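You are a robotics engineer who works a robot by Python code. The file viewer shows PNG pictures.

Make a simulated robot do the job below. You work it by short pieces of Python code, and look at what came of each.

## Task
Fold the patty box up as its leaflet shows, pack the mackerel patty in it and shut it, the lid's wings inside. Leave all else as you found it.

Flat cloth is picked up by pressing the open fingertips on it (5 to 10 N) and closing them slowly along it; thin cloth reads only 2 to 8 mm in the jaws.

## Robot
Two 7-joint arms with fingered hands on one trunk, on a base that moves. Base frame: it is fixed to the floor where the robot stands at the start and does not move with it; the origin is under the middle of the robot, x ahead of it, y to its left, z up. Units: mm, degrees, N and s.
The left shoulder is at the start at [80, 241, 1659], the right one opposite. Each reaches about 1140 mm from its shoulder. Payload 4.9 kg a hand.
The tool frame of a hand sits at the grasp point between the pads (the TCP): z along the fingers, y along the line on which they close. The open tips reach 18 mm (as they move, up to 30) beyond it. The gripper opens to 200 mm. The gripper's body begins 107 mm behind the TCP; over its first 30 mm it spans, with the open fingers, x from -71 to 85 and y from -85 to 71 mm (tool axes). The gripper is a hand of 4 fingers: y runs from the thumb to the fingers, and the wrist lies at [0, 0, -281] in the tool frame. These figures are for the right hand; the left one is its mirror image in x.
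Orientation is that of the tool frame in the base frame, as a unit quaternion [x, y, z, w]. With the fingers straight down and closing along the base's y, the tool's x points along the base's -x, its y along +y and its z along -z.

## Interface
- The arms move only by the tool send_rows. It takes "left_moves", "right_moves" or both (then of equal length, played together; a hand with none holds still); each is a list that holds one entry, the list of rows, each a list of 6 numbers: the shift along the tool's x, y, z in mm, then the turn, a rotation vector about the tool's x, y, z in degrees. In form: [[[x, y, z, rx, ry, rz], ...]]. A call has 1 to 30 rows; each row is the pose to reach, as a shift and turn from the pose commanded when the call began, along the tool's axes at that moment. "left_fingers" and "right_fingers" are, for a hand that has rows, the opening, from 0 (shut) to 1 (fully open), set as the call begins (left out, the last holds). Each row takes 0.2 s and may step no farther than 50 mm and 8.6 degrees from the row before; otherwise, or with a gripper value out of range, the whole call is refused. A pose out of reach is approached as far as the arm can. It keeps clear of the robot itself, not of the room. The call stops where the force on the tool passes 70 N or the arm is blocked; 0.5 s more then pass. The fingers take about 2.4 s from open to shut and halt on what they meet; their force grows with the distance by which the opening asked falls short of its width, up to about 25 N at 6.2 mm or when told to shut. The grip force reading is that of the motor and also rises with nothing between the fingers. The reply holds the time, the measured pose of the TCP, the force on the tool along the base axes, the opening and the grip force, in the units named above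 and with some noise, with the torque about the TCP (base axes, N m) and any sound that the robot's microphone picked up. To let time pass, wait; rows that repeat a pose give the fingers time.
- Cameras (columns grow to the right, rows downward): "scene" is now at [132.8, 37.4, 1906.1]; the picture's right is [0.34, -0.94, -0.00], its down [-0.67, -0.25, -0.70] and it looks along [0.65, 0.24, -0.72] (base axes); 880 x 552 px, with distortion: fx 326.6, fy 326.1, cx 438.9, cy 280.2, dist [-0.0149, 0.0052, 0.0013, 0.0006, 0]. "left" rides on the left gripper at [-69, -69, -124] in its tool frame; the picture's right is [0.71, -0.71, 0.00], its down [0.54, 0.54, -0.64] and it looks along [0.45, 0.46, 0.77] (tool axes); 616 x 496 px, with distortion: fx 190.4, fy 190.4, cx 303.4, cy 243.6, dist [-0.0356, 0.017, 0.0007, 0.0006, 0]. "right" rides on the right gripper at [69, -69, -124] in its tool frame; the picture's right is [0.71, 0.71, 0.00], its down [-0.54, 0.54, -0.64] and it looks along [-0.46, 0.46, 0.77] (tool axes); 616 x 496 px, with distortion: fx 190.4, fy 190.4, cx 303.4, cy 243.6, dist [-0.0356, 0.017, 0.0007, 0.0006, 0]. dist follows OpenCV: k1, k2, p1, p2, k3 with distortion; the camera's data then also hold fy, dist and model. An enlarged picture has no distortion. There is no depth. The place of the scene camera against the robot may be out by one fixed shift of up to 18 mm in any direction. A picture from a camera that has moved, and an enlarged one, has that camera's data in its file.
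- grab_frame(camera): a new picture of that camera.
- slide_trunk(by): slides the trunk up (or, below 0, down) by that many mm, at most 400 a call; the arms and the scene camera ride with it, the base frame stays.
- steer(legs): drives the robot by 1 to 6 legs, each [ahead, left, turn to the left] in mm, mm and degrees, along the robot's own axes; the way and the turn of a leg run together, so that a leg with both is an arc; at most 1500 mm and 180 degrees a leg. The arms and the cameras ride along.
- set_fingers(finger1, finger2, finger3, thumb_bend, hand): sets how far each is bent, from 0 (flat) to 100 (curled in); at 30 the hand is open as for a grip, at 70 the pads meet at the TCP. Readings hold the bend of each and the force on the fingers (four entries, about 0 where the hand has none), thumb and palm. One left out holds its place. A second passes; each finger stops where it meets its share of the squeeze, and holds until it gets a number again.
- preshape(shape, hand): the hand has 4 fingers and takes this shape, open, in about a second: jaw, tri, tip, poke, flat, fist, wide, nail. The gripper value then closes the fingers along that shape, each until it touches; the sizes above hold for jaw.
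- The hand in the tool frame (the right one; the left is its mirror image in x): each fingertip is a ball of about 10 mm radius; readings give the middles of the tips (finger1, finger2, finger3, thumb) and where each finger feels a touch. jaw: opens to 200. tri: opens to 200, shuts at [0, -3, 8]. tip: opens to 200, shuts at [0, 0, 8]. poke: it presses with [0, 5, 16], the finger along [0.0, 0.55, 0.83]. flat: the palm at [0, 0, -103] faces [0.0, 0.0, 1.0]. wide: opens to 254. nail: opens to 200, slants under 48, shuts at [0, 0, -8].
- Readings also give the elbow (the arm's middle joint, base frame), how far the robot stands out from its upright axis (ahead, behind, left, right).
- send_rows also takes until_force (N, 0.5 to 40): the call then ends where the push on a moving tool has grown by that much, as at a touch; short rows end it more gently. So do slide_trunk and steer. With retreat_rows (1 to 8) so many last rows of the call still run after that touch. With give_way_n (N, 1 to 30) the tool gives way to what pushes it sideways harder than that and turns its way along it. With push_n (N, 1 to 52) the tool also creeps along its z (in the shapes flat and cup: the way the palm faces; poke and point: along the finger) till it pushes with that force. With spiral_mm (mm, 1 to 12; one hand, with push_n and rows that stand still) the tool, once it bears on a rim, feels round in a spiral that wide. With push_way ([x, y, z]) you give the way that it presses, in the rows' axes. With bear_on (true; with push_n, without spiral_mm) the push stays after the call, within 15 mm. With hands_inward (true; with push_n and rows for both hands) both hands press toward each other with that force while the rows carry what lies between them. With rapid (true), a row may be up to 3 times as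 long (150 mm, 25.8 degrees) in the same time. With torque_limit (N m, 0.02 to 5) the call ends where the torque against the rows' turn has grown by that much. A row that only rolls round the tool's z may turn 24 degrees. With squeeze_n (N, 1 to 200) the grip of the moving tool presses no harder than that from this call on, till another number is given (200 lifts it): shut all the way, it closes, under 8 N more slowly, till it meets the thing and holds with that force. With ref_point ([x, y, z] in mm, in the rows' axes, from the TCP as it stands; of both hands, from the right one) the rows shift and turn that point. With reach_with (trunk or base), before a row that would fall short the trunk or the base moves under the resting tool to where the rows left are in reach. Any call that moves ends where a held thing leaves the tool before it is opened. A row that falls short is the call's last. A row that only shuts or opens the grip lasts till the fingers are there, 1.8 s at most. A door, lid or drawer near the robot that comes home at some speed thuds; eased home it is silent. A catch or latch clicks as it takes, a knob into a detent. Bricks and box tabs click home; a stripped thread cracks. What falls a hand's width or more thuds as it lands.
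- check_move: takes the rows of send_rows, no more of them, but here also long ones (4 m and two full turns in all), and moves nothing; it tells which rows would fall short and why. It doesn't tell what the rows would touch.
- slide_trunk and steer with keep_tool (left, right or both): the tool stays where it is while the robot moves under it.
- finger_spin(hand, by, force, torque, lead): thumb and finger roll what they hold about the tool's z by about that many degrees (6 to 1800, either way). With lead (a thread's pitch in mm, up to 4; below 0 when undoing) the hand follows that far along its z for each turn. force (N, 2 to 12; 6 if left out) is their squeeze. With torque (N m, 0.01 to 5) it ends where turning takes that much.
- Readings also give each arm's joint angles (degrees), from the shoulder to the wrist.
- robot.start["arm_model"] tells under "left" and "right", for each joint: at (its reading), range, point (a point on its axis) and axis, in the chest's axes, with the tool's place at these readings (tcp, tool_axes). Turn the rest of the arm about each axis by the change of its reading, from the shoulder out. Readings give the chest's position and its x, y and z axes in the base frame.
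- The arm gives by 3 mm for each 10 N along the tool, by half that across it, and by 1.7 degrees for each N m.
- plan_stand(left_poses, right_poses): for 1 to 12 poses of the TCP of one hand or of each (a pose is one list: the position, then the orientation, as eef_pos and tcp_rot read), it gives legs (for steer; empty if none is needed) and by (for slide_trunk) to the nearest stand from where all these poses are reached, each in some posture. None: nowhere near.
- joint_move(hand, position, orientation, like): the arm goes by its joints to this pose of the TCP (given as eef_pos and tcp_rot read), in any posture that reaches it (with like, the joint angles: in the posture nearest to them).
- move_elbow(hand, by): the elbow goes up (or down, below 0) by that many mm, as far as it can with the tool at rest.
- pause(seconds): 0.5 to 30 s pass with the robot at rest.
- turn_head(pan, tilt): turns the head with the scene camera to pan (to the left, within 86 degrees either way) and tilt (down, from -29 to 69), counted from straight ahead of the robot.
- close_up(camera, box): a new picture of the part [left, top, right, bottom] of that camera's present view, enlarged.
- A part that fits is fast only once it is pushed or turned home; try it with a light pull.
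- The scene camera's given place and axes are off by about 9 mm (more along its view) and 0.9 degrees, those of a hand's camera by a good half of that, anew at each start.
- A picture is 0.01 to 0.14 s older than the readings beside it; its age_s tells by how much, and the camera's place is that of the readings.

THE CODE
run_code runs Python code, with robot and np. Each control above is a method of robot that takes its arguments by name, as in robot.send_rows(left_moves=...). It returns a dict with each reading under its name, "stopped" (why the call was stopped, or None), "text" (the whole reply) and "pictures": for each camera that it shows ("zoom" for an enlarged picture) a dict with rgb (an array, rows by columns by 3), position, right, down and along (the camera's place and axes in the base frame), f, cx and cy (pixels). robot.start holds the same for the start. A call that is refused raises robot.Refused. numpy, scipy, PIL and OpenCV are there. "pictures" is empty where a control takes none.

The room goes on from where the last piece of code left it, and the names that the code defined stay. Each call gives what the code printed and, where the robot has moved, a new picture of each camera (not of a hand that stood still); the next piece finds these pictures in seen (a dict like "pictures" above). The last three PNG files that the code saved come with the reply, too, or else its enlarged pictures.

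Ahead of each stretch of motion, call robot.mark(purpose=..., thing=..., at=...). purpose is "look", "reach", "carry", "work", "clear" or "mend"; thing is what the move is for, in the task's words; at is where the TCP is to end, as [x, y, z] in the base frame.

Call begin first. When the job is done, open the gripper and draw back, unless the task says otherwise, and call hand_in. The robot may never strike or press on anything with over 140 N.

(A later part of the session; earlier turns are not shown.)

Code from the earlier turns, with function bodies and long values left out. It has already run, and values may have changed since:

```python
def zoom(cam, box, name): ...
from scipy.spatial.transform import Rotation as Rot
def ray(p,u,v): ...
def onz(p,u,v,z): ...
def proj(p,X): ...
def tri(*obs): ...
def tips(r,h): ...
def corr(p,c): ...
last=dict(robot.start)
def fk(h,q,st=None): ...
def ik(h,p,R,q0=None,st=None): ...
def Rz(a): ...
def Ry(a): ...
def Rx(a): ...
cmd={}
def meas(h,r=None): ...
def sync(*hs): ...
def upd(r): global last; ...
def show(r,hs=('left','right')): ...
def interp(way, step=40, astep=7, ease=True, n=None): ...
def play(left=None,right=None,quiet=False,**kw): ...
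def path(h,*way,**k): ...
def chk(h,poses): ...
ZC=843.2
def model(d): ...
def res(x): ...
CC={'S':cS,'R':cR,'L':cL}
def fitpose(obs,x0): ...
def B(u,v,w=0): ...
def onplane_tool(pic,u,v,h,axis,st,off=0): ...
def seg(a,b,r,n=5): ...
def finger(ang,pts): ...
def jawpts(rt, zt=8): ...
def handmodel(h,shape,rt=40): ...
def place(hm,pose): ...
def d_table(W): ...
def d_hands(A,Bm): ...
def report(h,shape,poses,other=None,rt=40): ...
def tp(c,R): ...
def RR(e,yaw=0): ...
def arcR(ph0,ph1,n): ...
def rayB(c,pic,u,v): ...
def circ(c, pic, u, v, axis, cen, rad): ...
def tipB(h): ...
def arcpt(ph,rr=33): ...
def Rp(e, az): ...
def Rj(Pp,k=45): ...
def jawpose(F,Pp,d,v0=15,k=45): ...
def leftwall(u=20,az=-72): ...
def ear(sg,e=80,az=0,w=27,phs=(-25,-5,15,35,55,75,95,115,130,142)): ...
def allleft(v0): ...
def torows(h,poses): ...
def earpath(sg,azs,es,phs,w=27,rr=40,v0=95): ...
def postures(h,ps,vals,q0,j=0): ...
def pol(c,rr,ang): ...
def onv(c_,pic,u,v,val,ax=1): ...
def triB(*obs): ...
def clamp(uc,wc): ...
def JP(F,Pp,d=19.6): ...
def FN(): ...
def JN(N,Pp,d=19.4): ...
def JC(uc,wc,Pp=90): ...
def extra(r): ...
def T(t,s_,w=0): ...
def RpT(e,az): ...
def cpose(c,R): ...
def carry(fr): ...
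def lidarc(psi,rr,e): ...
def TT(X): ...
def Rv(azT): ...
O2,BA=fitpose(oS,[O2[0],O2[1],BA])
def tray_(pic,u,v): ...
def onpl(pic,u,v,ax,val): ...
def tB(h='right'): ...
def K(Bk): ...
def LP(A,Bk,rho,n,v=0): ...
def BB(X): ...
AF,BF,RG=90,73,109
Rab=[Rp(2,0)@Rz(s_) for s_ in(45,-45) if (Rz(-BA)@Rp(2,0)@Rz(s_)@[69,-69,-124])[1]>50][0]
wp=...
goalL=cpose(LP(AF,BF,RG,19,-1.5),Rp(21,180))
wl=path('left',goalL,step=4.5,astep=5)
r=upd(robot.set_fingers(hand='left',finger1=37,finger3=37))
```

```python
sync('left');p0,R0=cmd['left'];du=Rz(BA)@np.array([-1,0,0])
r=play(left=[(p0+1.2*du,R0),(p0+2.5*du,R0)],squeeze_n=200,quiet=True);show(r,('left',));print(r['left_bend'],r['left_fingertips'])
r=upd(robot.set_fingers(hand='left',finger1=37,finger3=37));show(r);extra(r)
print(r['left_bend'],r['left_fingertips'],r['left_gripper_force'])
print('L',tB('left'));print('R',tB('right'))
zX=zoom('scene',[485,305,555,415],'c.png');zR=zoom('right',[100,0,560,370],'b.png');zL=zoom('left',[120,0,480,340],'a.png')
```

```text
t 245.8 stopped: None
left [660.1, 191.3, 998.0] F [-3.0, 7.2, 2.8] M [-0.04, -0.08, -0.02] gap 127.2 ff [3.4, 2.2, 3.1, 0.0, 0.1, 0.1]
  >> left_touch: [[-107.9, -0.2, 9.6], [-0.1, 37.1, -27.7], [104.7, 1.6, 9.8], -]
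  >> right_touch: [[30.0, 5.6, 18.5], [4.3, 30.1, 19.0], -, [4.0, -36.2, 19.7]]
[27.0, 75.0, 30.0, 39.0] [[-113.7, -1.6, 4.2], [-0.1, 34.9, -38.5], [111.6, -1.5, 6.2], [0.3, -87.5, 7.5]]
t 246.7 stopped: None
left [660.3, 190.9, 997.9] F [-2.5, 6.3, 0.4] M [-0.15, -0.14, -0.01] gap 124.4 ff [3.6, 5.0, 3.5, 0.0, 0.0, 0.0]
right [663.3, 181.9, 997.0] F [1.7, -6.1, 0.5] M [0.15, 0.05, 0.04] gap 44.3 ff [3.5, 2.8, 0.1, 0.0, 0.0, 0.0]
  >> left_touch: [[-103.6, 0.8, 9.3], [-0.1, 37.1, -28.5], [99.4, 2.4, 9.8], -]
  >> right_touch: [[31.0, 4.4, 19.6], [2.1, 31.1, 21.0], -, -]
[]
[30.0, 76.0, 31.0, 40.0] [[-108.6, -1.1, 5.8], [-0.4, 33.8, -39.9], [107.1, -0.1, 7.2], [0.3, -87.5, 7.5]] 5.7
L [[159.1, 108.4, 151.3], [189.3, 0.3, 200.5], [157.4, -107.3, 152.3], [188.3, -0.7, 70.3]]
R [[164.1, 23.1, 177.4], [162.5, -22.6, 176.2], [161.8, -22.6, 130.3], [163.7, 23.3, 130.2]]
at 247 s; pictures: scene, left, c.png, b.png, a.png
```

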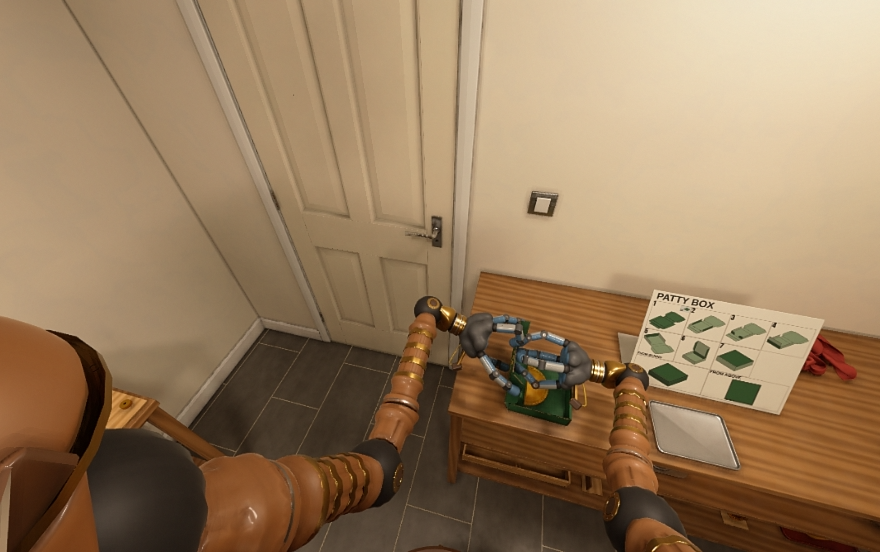

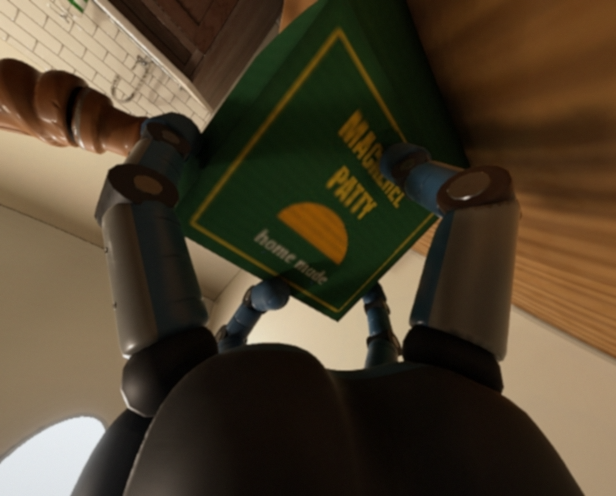

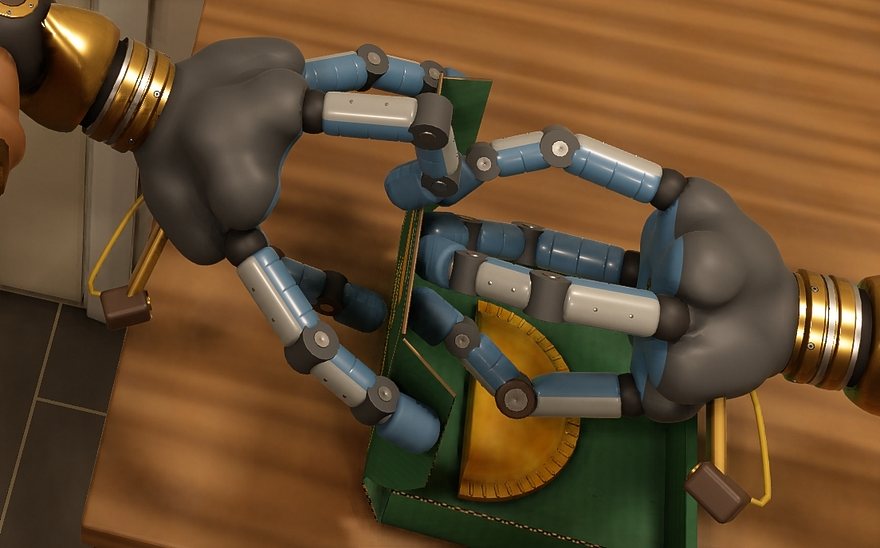

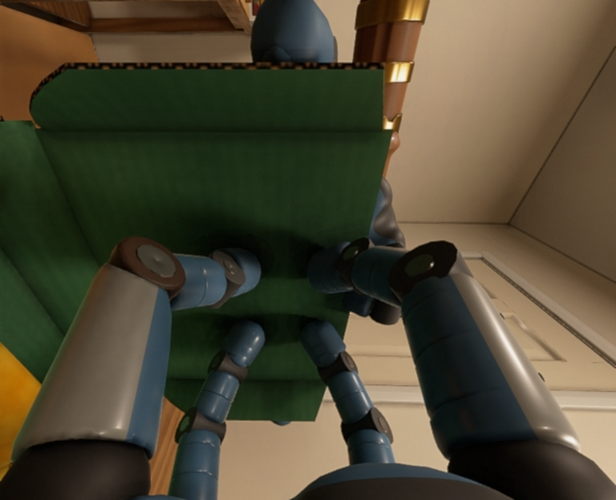

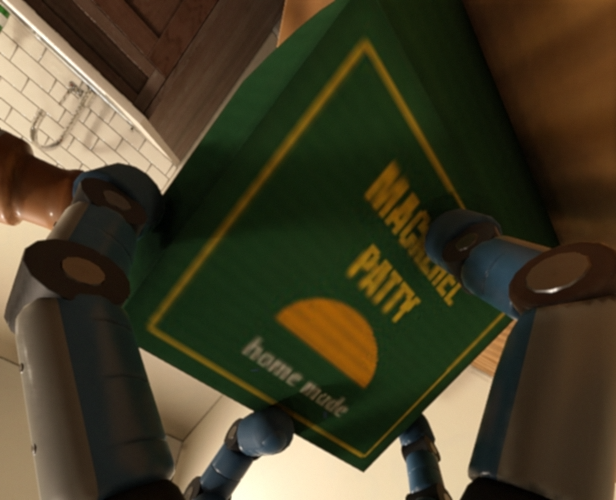

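```python
r=upd(robot.pause(seconds=1.0));show(r);extra(r)
print(r['left_bend'],r['left_fingertips'],r['left_gripper_force'])
print('L',tB('left'));print('R',tB('right'))
```

```text
t 247.7 stopped: None
left [660.3, 190.9, 997.8] F [-2.7, 6.5, 0.1] M [-0.13, -0.11, -0.06] gap 124.4 ff [3.6, 4.9, 3.4, 0.0, 0.1, 0.0]
right [663.4, 182.0, 997.3] F [1.7, -5.8, -0.6] M [0.13, 0.05, 0.02] gap 43.8 ff [3.0, 3.2, 0.0, 0.0, 0.0, 0.1]
  >> left_touch: [[-103.6, 0.2, 10.1], [-0.4, 36.8, -29.1], [100.6, 2.1, 10.1], -]
  >> right_touch: [[31.5, 4.4, 19.5], [1.4, 30.2, 20.2], -, -]
[]
[30.0, 76.0, 31.0, 40.0] [[-108.6, -1.1, 5.8], [-0.4, 33.8, -39.9], [107.1, -0.1, 7.2], [0.3, -87.5, 7.5]] 6.0
L [[159.1, 108.4, 151.2], [189.3, 0.3, 200.4], [157.4, -107.3, 152.2], [188.3, -0.7, 70.2]]
R [[164.2, 22.9, 177.7], [162.6, -22.7, 176.5], [161.9, -22.7, 130.6], [163.8, 23.2, 130.5]]
at 248 s; pictures: scene
```

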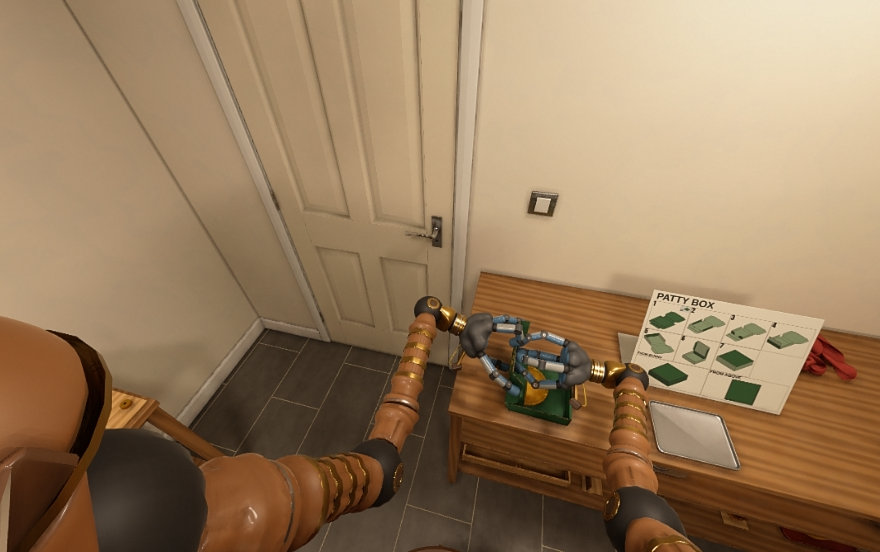

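```python
r=upd(robot.set_fingers(hand='left',finger1=37,finger3=37));show(r);extra(r)
print(r['left_bend'],r['left_fingertips'],r['left_gripper_force'])
print('L',tB('left'));print('R',tB('right'))
zX=zoom('scene',[485,305,555,415],'c.png');zR=zoom('right',[100,0,560,370],'b.png');zL=zoom('left',[120,0,480,340],'a.png')
```

```text
t 248.7 stopped: None
left [661.4, 188.9, 997.9] F [-1.3, 5.0, -0.1] M [-0.12, -0.16, 0.01] gap 123.1 ff [3.7, 5.1, 3.5, 0.0, 0.0, 0.0]
right [662.8, 182.3, 995.1] F [2.1, -4.7, -0.3] M [0.09, 0.07, -0.01] gap 44.9 ff [2.0, 3.2, 0.0, 0.0, 0.0, 0.0]
  >> left_touch: [[-101.3, 0.2, 10.4], [-1.0, 36.9, -30.5], [96.6, 0.6, 10.5], -]
  >> right_touch: [[29.7, 5.0, 18.8], [5.0, 30.4, 18.9], -, -]
[]
[31.0, 76.0, 32.0, 40.0] [[-107.5, -0.7, 7.4], [-0.4, 33.8, -39.9], [103.9, 0.2, 7.0], [0.3, -87.5, 7.5]] 5.6
L [[155.2, 107.0, 151.1], [187.0, -0.0, 200.5], [155.2, -104.4, 152.6], [186.1, -1.1, 70.3]]
R [[163.6, 22.7, 173.6], [163.2, -22.2, 174.3], [162.4, -22.2, 128.4], [162.3, 22.7, 128.7]]
at 249 s; pictures: scene, c.png, b.png, a.png
```

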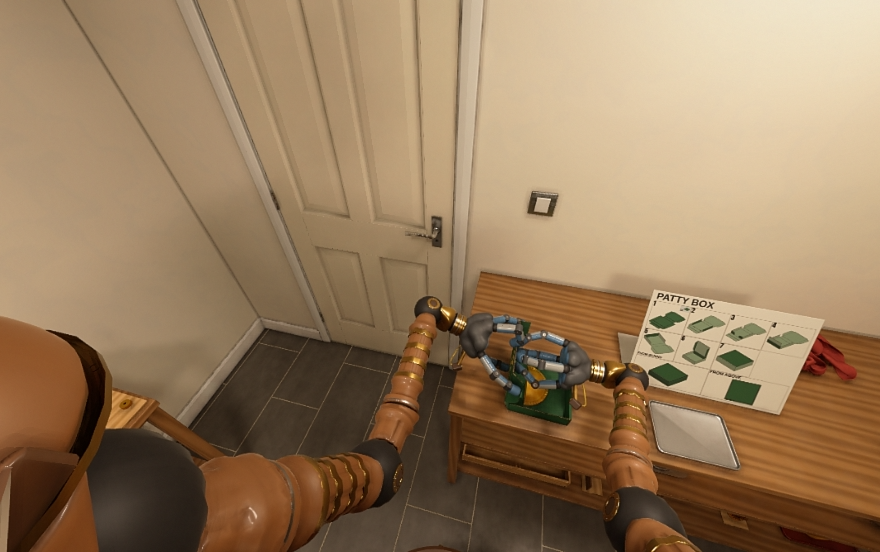

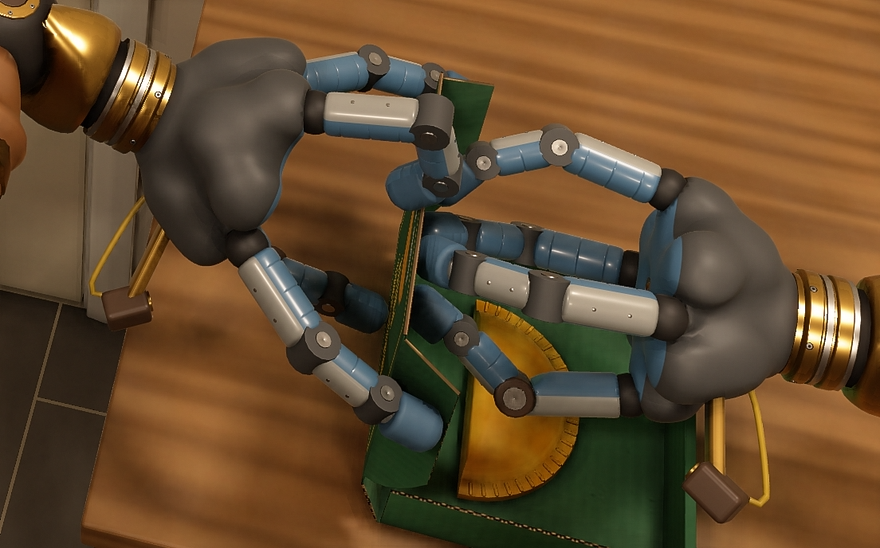

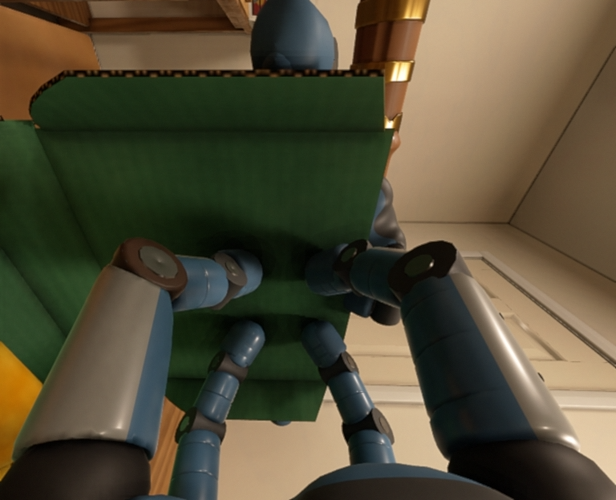

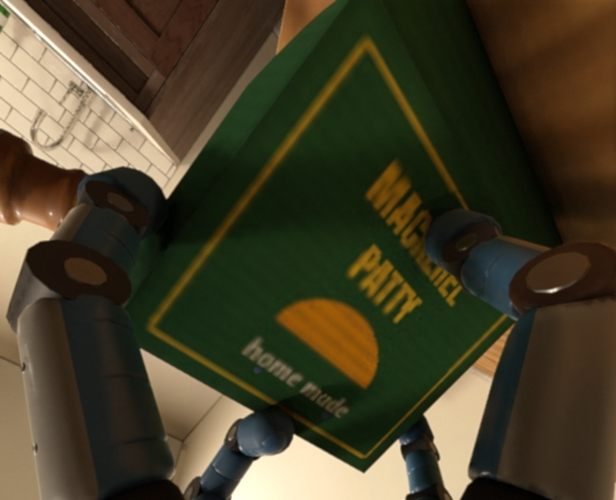

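```python
pc,Rc=cmd['right']
r=play(right=[(pc+1.5*du,Rc),(pc+3*du,Rc)],quiet=True);show(r);print(r['left_bend'],r['left_fingertips'],r['left_gripper_force'])
r=upd(robot.set_fingers(hand='left',finger1=39,finger3=39));show(r);extra(r)
print(r['left_bend'],r['left_fingertips'],r['left_gripper_force'])
print('L',tB('left'));print('R',tB('right'))
zX=zoom('scene',[485,305,555,415],'c.png');zR=zoom('right',[100,0,560,370],'b.png');zL=zoom('left',[120,0,480,340],'a.png')
```

```text
t 249.5 stopped: None
left [661.3, 187.9, 997.5] F [-1.0, 3.2, 0.7] M [-0.08, -0.14, 0.01] gap 123.1 ff [3.6, 4.5, 3.5, 0.1, 0.0, 0.0]
right [663.6, 181.6, 996.0] F [2.2, -2.6, 0.1] M [0.11, 0.02, -0.07] gap 43.8 ff [1.2, 2.6, 0.0, 0.0, 0.0, 0.0]
  >> left_touch: [[-100.7, -0.3, 9.7], [0.1, 36.9, -29.4], [97.3, 1.5, 10.3], -]
  >> right_touch: [[30.0, 5.1, 20.1], [5.2, 30.8, 20.5], -, -]
[31.0, 76.0, 32.0, 40.0] [[-107.5, -0.7, 7.4], [-0.4, 33.8, -39.9], [103.9, 0.2, 7.0], [0.3, -87.5, 7.5]] 6.4
t 250.4 stopped: None
left [661.2, 187.5, 997.5] F [-1.1, 2.6, 0.8] M [-0.1, -0.09, -0.09] gap 121.8 ff [3.8, 4.4, 3.7, 0.0, 0.0, 0.1]
right [663.7, 181.7, 996.4] F [0.3, -2.7, 1.0] M [0.07, -0.02, -0.03] gap 44.3 ff [0.1, 2.7, 0.1, 0.1, 0.1, 0.0]
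  >> left_touch: [[-98.1, -0.4, 9.5], [0.5, 36.5, -28.9], [93.5, 0.7, 9.7], -]
  >> right_touch: [-, [6.0, 30.5, 18.2], -, -]
[]
[32.0, 76.0, 34.0, 40.0] [[-106.4, -1.3, 8.2], [-0.4, 33.8, -39.9], [99.8, -0.1, 7.6], [0.0, -87.9, 8.4]] 6.1
L [[153.7, 106.6, 149.9], [185.8, 0.5, 200.1], [153.2, -99.6, 151.7], [184.1, -0.1, 69.2]]
R [[162.6, 22.5, 176.2], [163.2, -21.5, 176.5], [161.5, -22.9, 129.8], [163.1, 21.9, 130.1]]
at 250 s; pictures: scene, c.png, b.png, a.png
```

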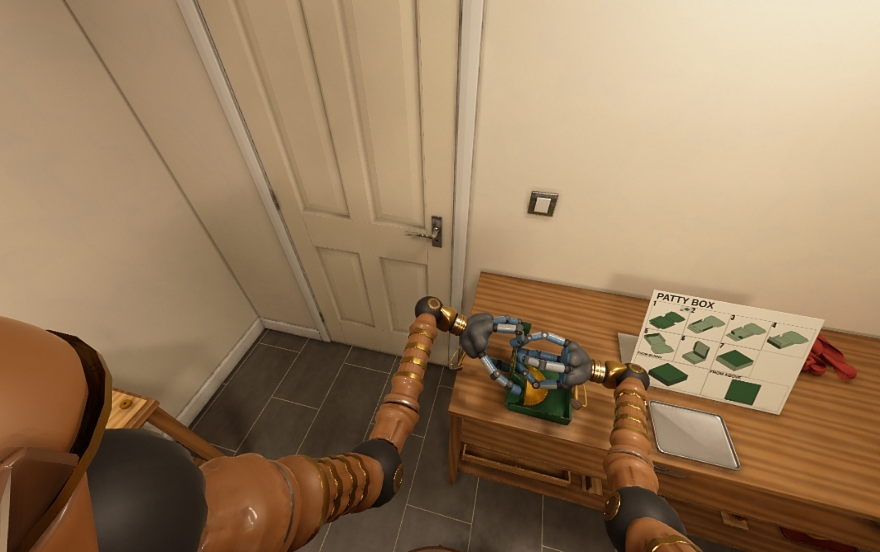

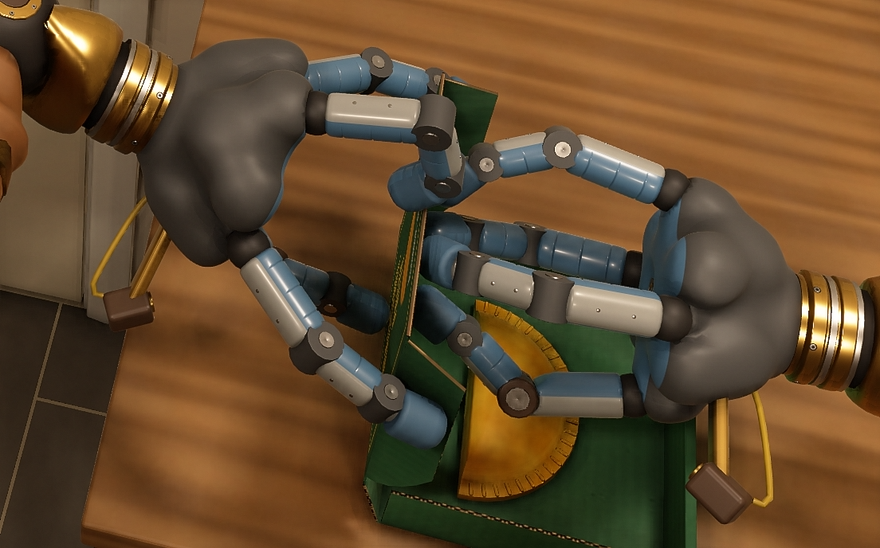

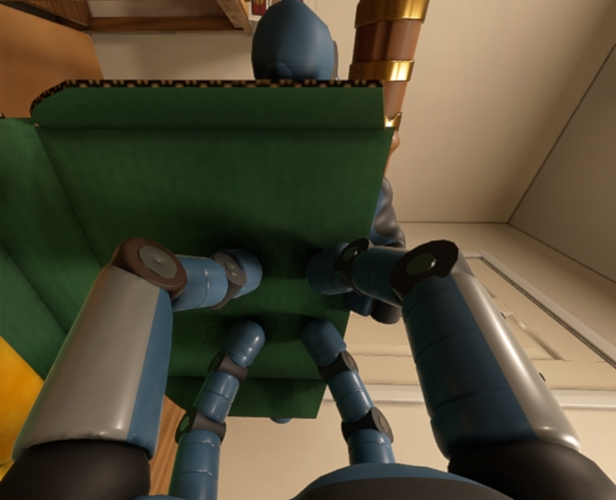

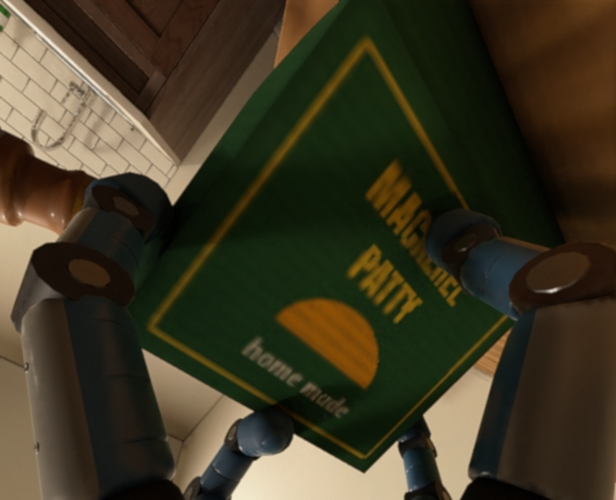

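```python
print(CC.keys())
# lid corners by two cameras
print('near top corner',triB(('S',zX,409,340),('R',zR,393,127)),triB(('S',zX,409,340),('L',zL,128,334)))
print('far top corner',triB(('S',zX,444,80),('L',zL,366,472)))
print('near wing corner',triB(('S',zX,465,390),('R',zR,382,84)))
print('far wing corner',triB(('S',zX,497,93),('R',zR,318,417)))
def wingang(c_,pic,u,v,side,ul,vc=0,rad=34):
    o,d=rayB(c_,pic,u,v);oo=np.array([ul-o[0],side*(o[1]-vc)-87]);dd=np.array([-d[0],side*d[1]])
    A_=dd@dd;Bq=2*oo@dd;Cq=oo@oo-rad*rad;D_=max(Bq*Bq-4*A_*Cq,0)
    return [(round(float(np.degrees(np.arctan2(*(oo+t*dd)))),1),round(float((o+t*d)[2]),1)) for t in((-Bq-D_**.5)/2/A_,(-Bq+D_**.5)/2/A_)]
print(wingang('R',zR,220,83,1,174),wingang('R',zR,250,417,-1,174))
print('hinges',onv('R',zR,220,128,174,0),onv('R',zR,250,380,174,0))
print(wingang('S',zX,465,390,1,173.5),wingang('S',zX,497,93,-1,173.5))
```

```text
dict_keys(['S', 'R', 'L'])
near top corner (array([175.9,  92.4, 204.6]), array([0.6, 0.6])) (array([175.8,  83.8, 195.5]), array([3.2, 3.2]))
far top corner (array([177.5, -86.4, 196.3]), array([1.6, 1.6]))
near wing corner (array([144.4, 103.2, 188. ]), array([0.3, 0.3]))
far wing corner (array([143.7, -92.5, 187.6]), array([1.4, 1.4]))
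[(60.1, 134.8), (-51.4, 124.1)] [(80.2, 132.5), (38.5, 129.8)]
hinges [174.   91.6 127.1] [174.  -87.2 129.2]
[(57.2, 192.4), (98.8, 152.2)] [(134.0, 220.8), (62.8, 174.5)]
at 250 s; pictures: none, as the robot has not moved
```

```python
for k in range(3):
    ft=np.array(last['left_fingertips']);kw={}
    if -ft[0,0]>97.3: kw['finger1']=39
    if ft[2,0]>95.3: kw['finger3']=38
    if not kw: break
    r=upd(robot.set_fingers(hand='left',**kw))
    print(kw,r['stopped'],r['left_bend'],r['left_fingertips'],r['left_finger forces'],r['left_gripper_force'],r.get('left_touch'))
print('L',tB('left'));print('R',tB('right'));show(r)
zX=zoom('scene',[485,305,555,415],'c.png');zR=zoom('right',[100,0,560,370],'b.png');zL=zoom('left',[120,0,480,340],'a.png')
```

```text
{'finger1': 39, 'finger3': 38} None [32.0, 76.0, 34.0, 41.0] [[-104.0, -1.2, 7.7], [-0.4, 33.8, -39.9], [98.9, -0.1, 7.8], [0.0, -87.9, 8.4]] [3.4, 4.5, 3.5, 0.1, 0.1, 0.0] 5.5 [[-97.2, -0.2, 10.2], [-0.1, 36.5, -28.6], [92.4, 0.3, 8.5], None]
{'finger1': 39, 'finger3': 38} None [32.0, 76.0, 38.0, 41.0] [[-104.6, -1.0, 7.4], [-0.4, 33.8, -39.9], [88.9, 0.2, 9.4], [0.0, -87.9, 8.4]] [3.7, 3.7, 4.2, 0.1, 0.1, 0.1] 6.0 [[-96.3, 0.2, 9.6], [0.0, 36.2, -28.3], [81.9, 0.2, 6.4], None]
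{'finger1': 39} None [33.0, 76.0, 37.0, 41.0] [[-103.5, -0.4, 8.2], [-0.4, 33.8, -39.9], [92.6, -0.2, 6.3], [0.0, -87.9, 8.4]] [3.7, 3.3, 3.6, 0.0, 0.1, 0.0] 5.4 [[-95.0, 0.1, 10.3], [-0.5, 36.1, -28.9], [85.0, 0.1, 6.3], None]
L [[153.4, 103.4, 150.8], [186.1, 0.4, 200.2], [155.0, -92.7, 152.2], [184.4, -0.3, 69.3]]
R [[162.7, 22.5, 175.9], [163.5, -22.3, 175.6], [161.7, -22.8, 129.4], [163.2, 22.0, 129.9]]
t 253.1 stopped: None
left [661.3, 187.8, 997.6] F [-0.6, 1.8, 0.5] M [-0.04, -0.1, 0.1] gap 119.7 ff [3.7, 3.3, 3.6, 0.0, 0.1, 0.0]
right [663.6, 181.8, 996.1] F [0.5, -2.4, 1.2] M [0.11, 0.05, -0.02] gap 43.8 ff [1.5, 1.2, 0.0, 0.0, 0.1, 0.0]
  >> left_touch: [[-95.0, 0.1, 10.3], [-0.5, 36.1, -28.9], [85.0, 0.1, 6.3], -]
  >> right_touch: [[30.2, 6.1, 19.0], [6.5, 29.6, 19.3], -, -]
at 253 s; pictures: scene, c.png, b.png, a.png
```

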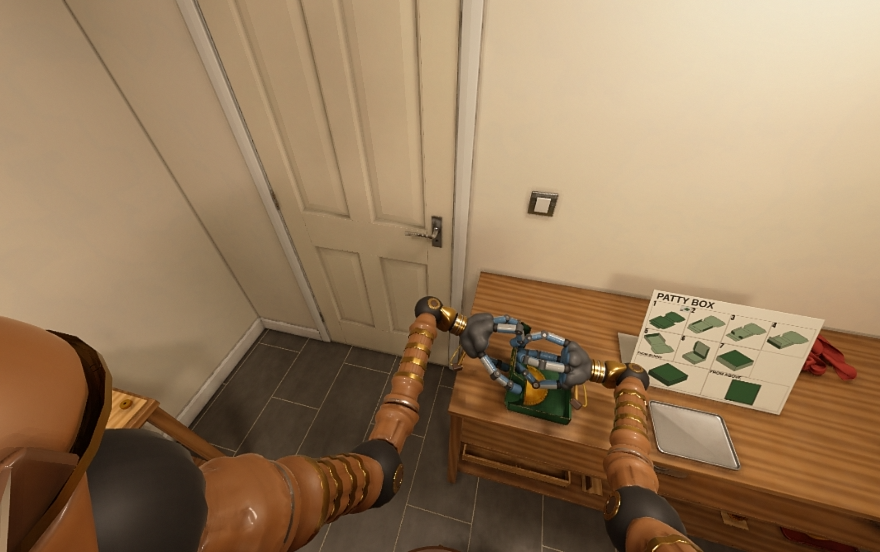

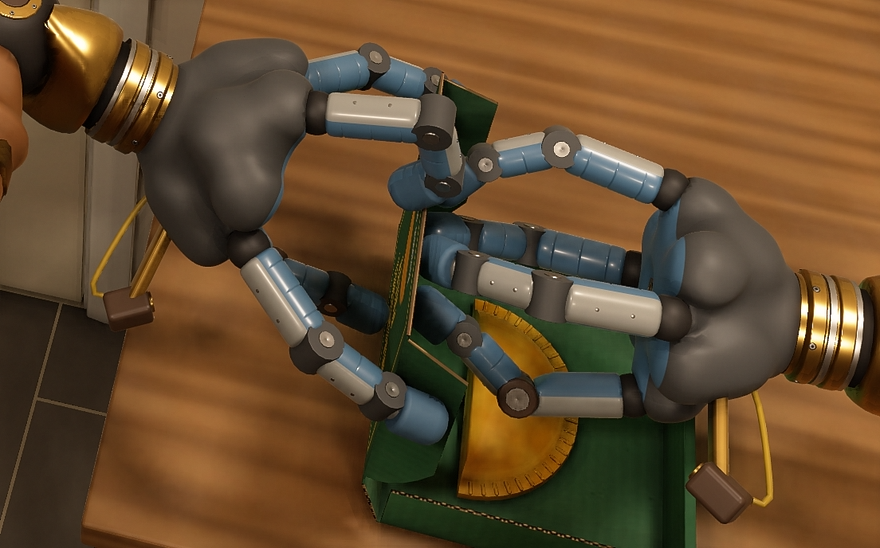

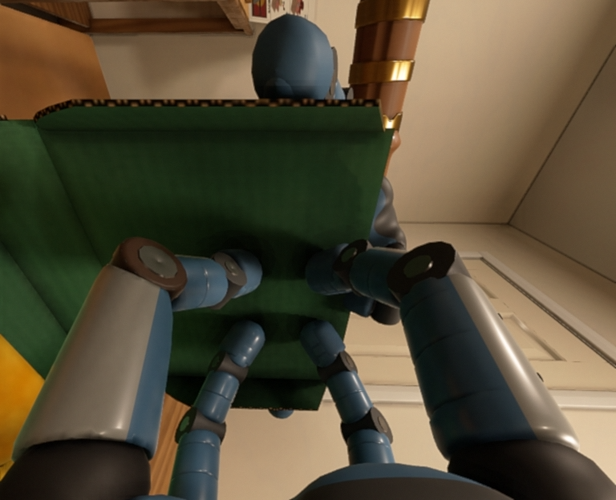

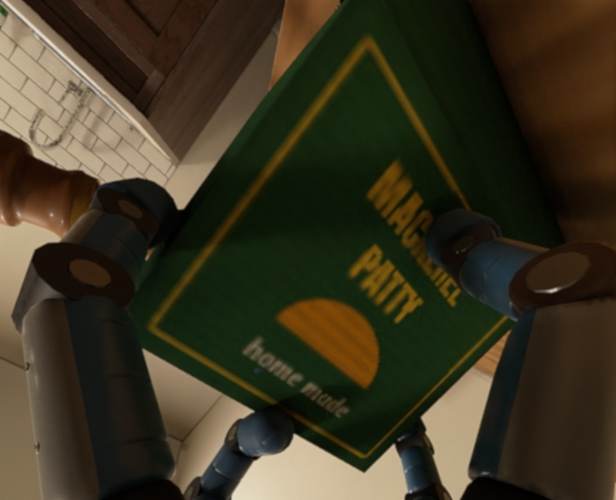

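```python
for k in range(4):
    ft=np.array(last['left_fingertips'])
    if -ft[0,0]<97.5: break
    r=upd(robot.set_fingers(hand='left',finger1=36))
    print(r['stopped'],r['left_bend'],r['left_fingertips'],r['left_finger forces'],r['left_gripper_force'],r.get('left_touch'))
print('L',tB('left'));print('R',tB('right'));show(r)
zX=zoom('scene',[485,305,555,415],'c.png');zR=zoom('right',[100,0,560,370],'b.png');zL=zoom('left',[120,0,480,340],'a.png')
```

```text
None [35.0, 75.0, 38.0, 41.0] [[-96.7, 1.5, 9.3], [-0.4, 33.8, -39.9], [88.7, -0.3, 9.1], [0.0, -87.9, 8.4]] [4.2, 2.6, 4.8, 0.1, 0.0, 0.0] 5.7 [[-88.6, 0.2, 5.3], [-0.5, 37.3, -28.9], [81.8, 0.3, 3.6], None]
L [[151.9, 96.3, 152.1], [186.5, 0.2, 200.3], [153.2, -89.1, 151.2], [185.0, -0.6, 69.3]]
R [[162.6, 22.7, 175.9], [163.3, -22.1, 175.6], [161.5, -22.6, 129.4], [163.0, 22.2, 129.9]]
t 254.3 stopped: None
left [661.4, 188.4, 997.6] F [-1.1, 3.7, 0.4] M [-0.01, -0.2, 0.03] gap 115.6 ff [4.2, 2.6, 4.8, 0.1, 0.0, 0.0]
right [663.5, 181.6, 996.1] F [1.1, -2.9, 1.1] M [0.09, 0.02, 0.06] gap 44.2 ff [3.3, 0.1, 0.0, 0.0, 0.0, 0.1]
  >> left_touch: [[-88.6, 0.2, 5.3], [-0.5, 37.3, -28.9], [81.8, 0.3, 3.6], -]
  >> right_touch: [[30.3, 6.2, 18.9], -, -, -]
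at 254 s; pictures: scene, left, c.png, b.png, a.png
```

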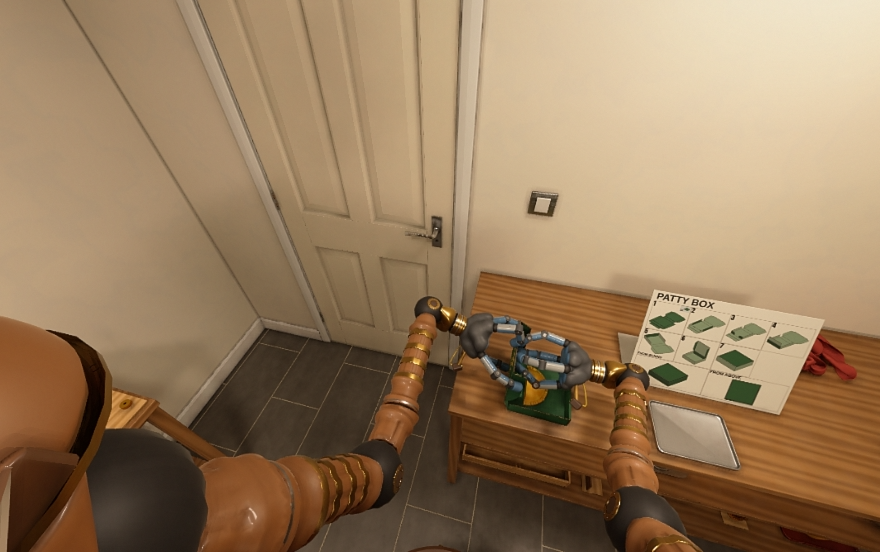

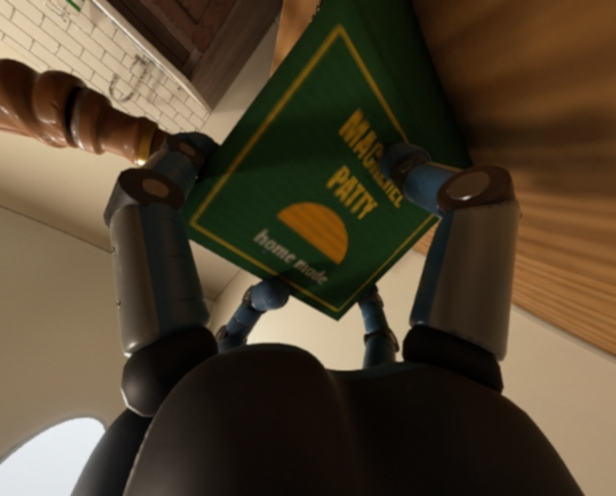

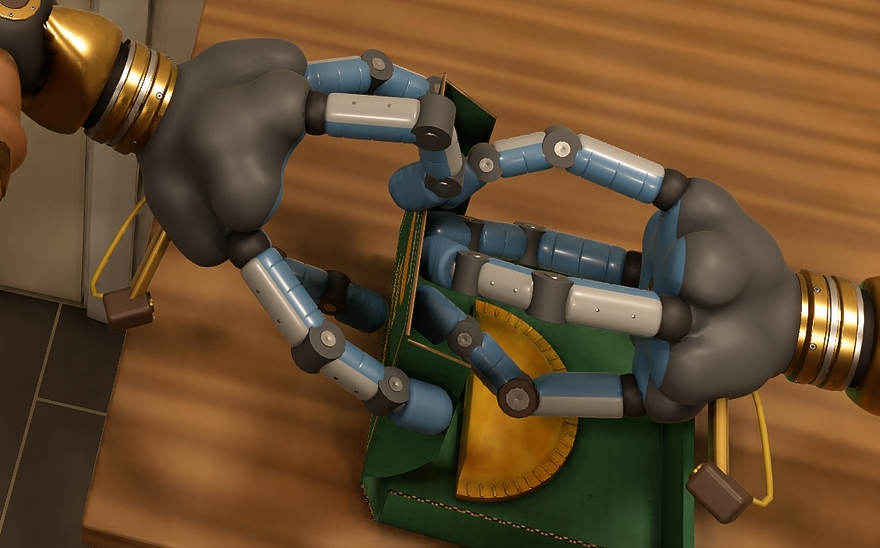

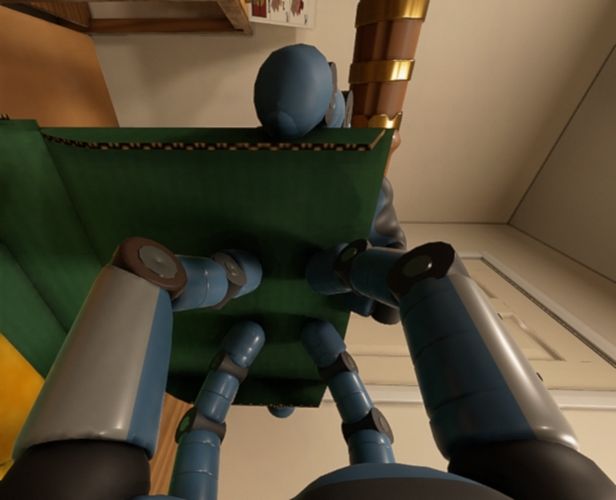

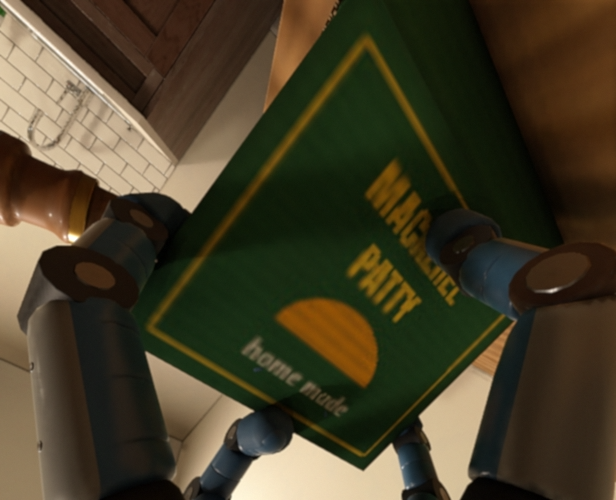

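```python
zY=zoom('scene',[495,345,585,430],'c.png');zZ=zoom('scene',[495,390,535,420],'a.png');zR2=zoom('right',[0,20,220,200],'b.png')
```

```text
at 254 s; pictures: c.png, a.png, b.png
```

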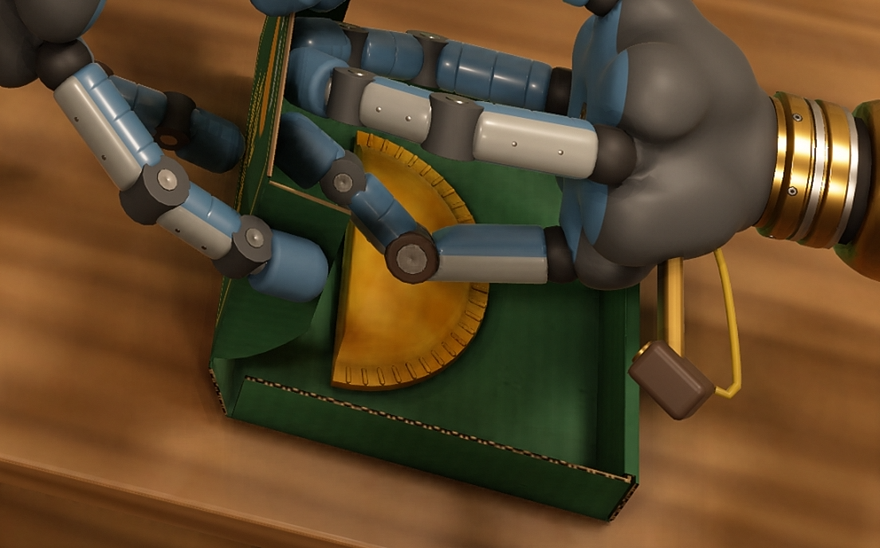

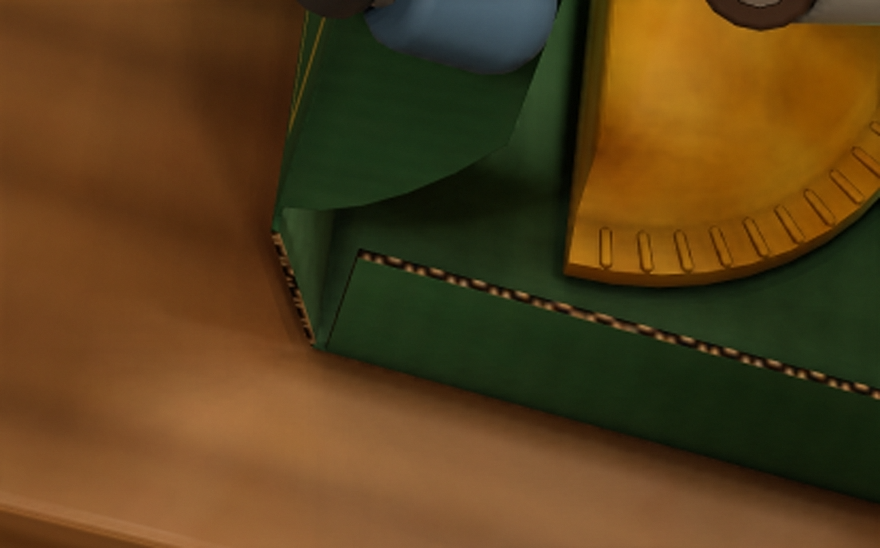

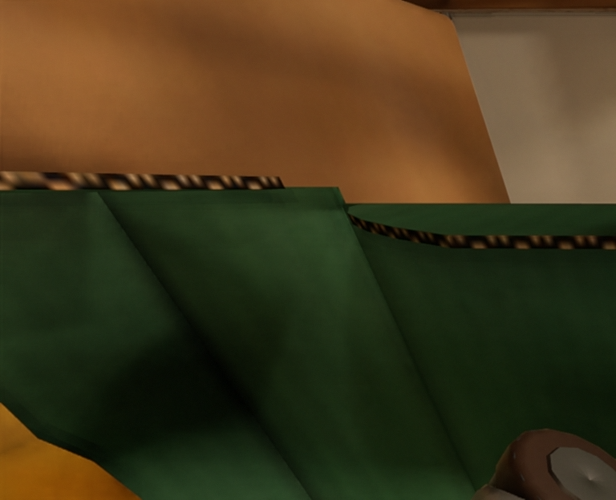

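```python
def onw(c_,pic,u,v,w): return BB(onz(corr(pic,CC[c_]),u,v,ZC+w))
print('side rear top',onw('S',zZ,360,254,41),onw('S',zY,245,378,41),' front top',onw('S',zY,636,481,43),'front bottom',onw('S',zY,610,520,-1.8),'rear bottom',onw('S',zZ,318,349,-1))
print('crease',onw('S',zZ,276,233,43),triB(('S',zZ,278,233),('R',zR2,340,188)),'side rear top',triB(('S',zZ,360,254),('R',zR2,283,182)))
print('near top corner',triB(('S',zX,409,340),('R',zR,393,127)),'wing',triB(('S',zX,470,366),('R',zR,372,148)),'far wing',triB(('S',zX,496,120),('R',zR,318,406)))
print('far top corner',onv('S',zX,445,74,204,2))
```

```text
side rear top [161.5  91.9  41. ] [161.8  92.2  41. ]  front top [-3.7 91.9 43. ] front bottom [-4.8 90.3 -1.8] rear bottom [163.2  91.7  -1. ]
crease [177.1  93.2  43. ] (array([176.4,  94.2,  42.5]), array([1.2, 1.2])) side rear top (array([161.2,  94.8,  43.5]), array([1.6, 1.6]))
near top corner (array([176. ,  92.5, 204.5]), array([0.5, 0.5])) wing (array([143. ,  87.6, 187.6]), array([0.9, 0.9])) far wing (array([142.4, -74.7, 184.9]), array([1.3, 1.3]))
far top corner [176.9 -83.1 204. ]
at 254 s; pictures: none, as the robot has not moved
```

```python
sync('left','right');pL,RL=cmd['left'];pR,RR=cmd['right']
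UH=161.5
def K2(Bk): return np.array([UH+44.5*np.cos(np.radians(Bk)),0,44.5*np.sin(np.radians(Bk))])
K0=np.array([176.0,0,42.3])
def lidpose(A,Bk,p=pL,R=RL,K0=K0,A0=90):
    Q=Rot.from_rotvec([0,-np.radians(A-A0),0]).as_matrix()
    pb=Rz(-BA)@(p-O2);return (O2+Rz(BA)@(K2(Bk)+Q@(pb-K0)),Rz(BA)@Q@Rz(-BA)@R)
As=[90,90,91.5,95,100,106,112,118,124,130,136,141,146,150.5,154.5,158,160.5,162]
Bf=lambda A: np.interp(A,[90,105,130,150,162,180],[71,78,85,90,92,92])
wl=[lidpose(A,Bf(A)) for A in As]
endR=(B(-175,55,225),Rp(18,0)@Rab.T@Rab@Rp(2,0).T@Rab)
wr=interp([cmd['right'],(B(40,5,172),Rp(7,0)@Rp(2,0).T@Rab),endR],n=13);wr+=[wr[-1]]*(len(wl)-len(wr))
print([BB(p).tolist() for p,R in wl[::4]+wl[-1:]])
r=robot.check_move(left_moves=[torows('left',wl)],right_moves=[torows('right',wr)]);print(r['text'][:900])
wl2=wl+[lidpose(A,92) for A in(168,174,180,182)]
r=robot.check_move(left_moves=[torows('left',wl2)],right_moves=[torows('right',wr+[wr[-1]]*4)]);print(r['text'][:600])
ftL=np.array(last['left_fingertips'])
for p,R in (wl2[-5],wl2[-2]): print([BB(p+R@x).tolist() for x in ftL])
hmR=handmodel('right','jaw',32)
for (p,R),A,pr in list(zip(wl,As,wr))[:10]:
    a=np.radians(A);k=K2(Bf(A));W=np.vstack(list(place(hmR,pr).values()));X=(W[:,:3]-O2)@Rz(BA)-k
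    n_=-X[:,0]*np.sin(a)+X[:,2]*np.cos(a);e_=X[:,0]*np.cos(a)+X[:,2]*np.sin(a)
    print(A,round((np.hypot(n_,np.maximum(e_-160,0))-W[:,3]).min(),1),end='; ')
```

```text
[[161.4, -0.4, 154.2], [138.6, -0.4, 151.0], [91.9, -0.4, 129.0], [61.2, -0.4, 95.1], [49.6, -0.4, 68.1], [48.8, -0.4, 65.2]]
every row is in reach
left fingertips at the last pose, as now bent (base frame): [[609.0, 50.0, 900.0], [712.0, 50.0, 947.0], [782.0, 114.0, 900.0], [669.0, 166.0, 906.0]]
right fingertips at the last pose, as now bent (base frame): [[699.0, -139.0, 1088.0], [741.0, -123.0, 1088.0], [746.0, -137.0, 1045.0], [704.0, -151.0, 1045.0]]
left hand would fall short: row 21, 22 (row 21: the arm is stretched; short by 4.0 mm and 2.0 degrees; the last pose is in reach with the trunk moved by -250.0 mm; with reach_with the robot looks for a place from which the rows are in reach)
left fingertips at the last pose, as now bent (base frame): [[608.0, 53.0, 861.0], [716.0, 39.0, 893.0], [781.0, 117.0, 861.0], [671.0, 162.0, 897.0]]
right fingertips at the last pose, as now bent (base frame): [[699.0, -139.0, 1088.0], [741.0, -123.0, 1088.0], [746.0, -137.0, 1045.0], [704.0, -151.0, 1045.0]]
[[48.0, 96.3, 55.5], [13.0, 0.2, 103.3], [49.4, -89.1, 56.4], [137.0, -0.6, 61.4]]
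[[50.1, 96.3, 20.4], [2.0, 0.2, 55.0], [51.1, -89.1, 21.7], [132.9, -0.6, 53.5]]
90 15.3; 90 43.0; 91.5 66.3; 95 83.3; 100 94.4; 106 102.7; 112 113.2; 118 125.5; 124 139.9; 130 156.5;
at 254 s; pictures: scene
```

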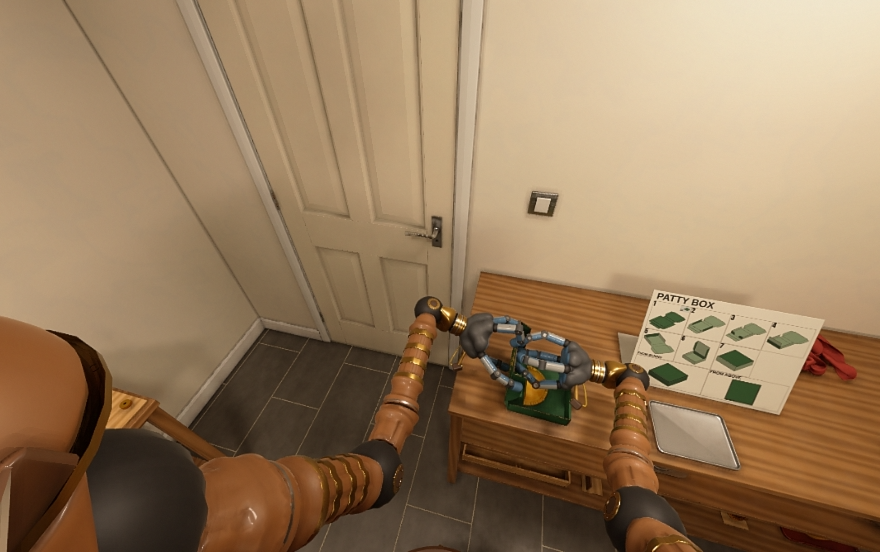

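```python
As=[90,90,91.5,95,100,106,112,118,124,129,133,135]
wl=[lidpose(A,Bf(A)) for A in As]
wr=interp([cmd['right'],(B(40,5,172),Rp(7,0)@Rp(2,0).T@Rab),endR],n=12)
robot.mark(purpose='work',thing='the lid',at=[float(x) for x in wl[-1][0]])
r=play(left=wl,right=wr,quiet=True);show(r);extra(r)
print(r['left_bend'],r['left_fingertips'],r['left_joint angles'],r['chest position'])
print('L',tB('left'))
zY=zoom('scene',[490,330,600,435],'c.png');zR=zoom('right',[100,60,420,320],'b.png')
```

```text
t 258.1 stopped: None
left [689.6, 106.8, 958.1] F [-0.6, -0.2, 0.0] M [-0.04, -0.15, -0.01] gap 115.9 ff [5.3, 2.9, 5.2, 0.0, 0.0, 0.0]
right [725.4, -146.0, 1071.7] F [-0.7, 0.0, 0.3] M [-0.01, 0.0, 0.0] gap 43.9 ff [0.1, 0.0, 0.1, 0.0, 0.0, 0.0]
  >> left_touch: [[-88.5, 0.9, 0.8], [-0.2, 37.0, -28.0], [82.5, 0.4, 1.3], -]
[]
[36.0, 75.0, 39.0, 41.0] [[-95.0, 2.0, 9.2], [0.0, 34.7, -39.3], [87.1, -0.1, 9.1], [0.0, -87.9, 8.4]] [-29.0, 25.7, 13.2, 79.5, 16.8, -95.4, -66.9] [6.6, -1.9, 1540.0]
L [[70.1, 96.9, 106.9], [59.2, 2.1, 164.9], [70.9, -85.3, 106.9], [152.1, 1.2, 71.7]]
at 258 s; pictures: scene, right, left, c.png, b.png
```

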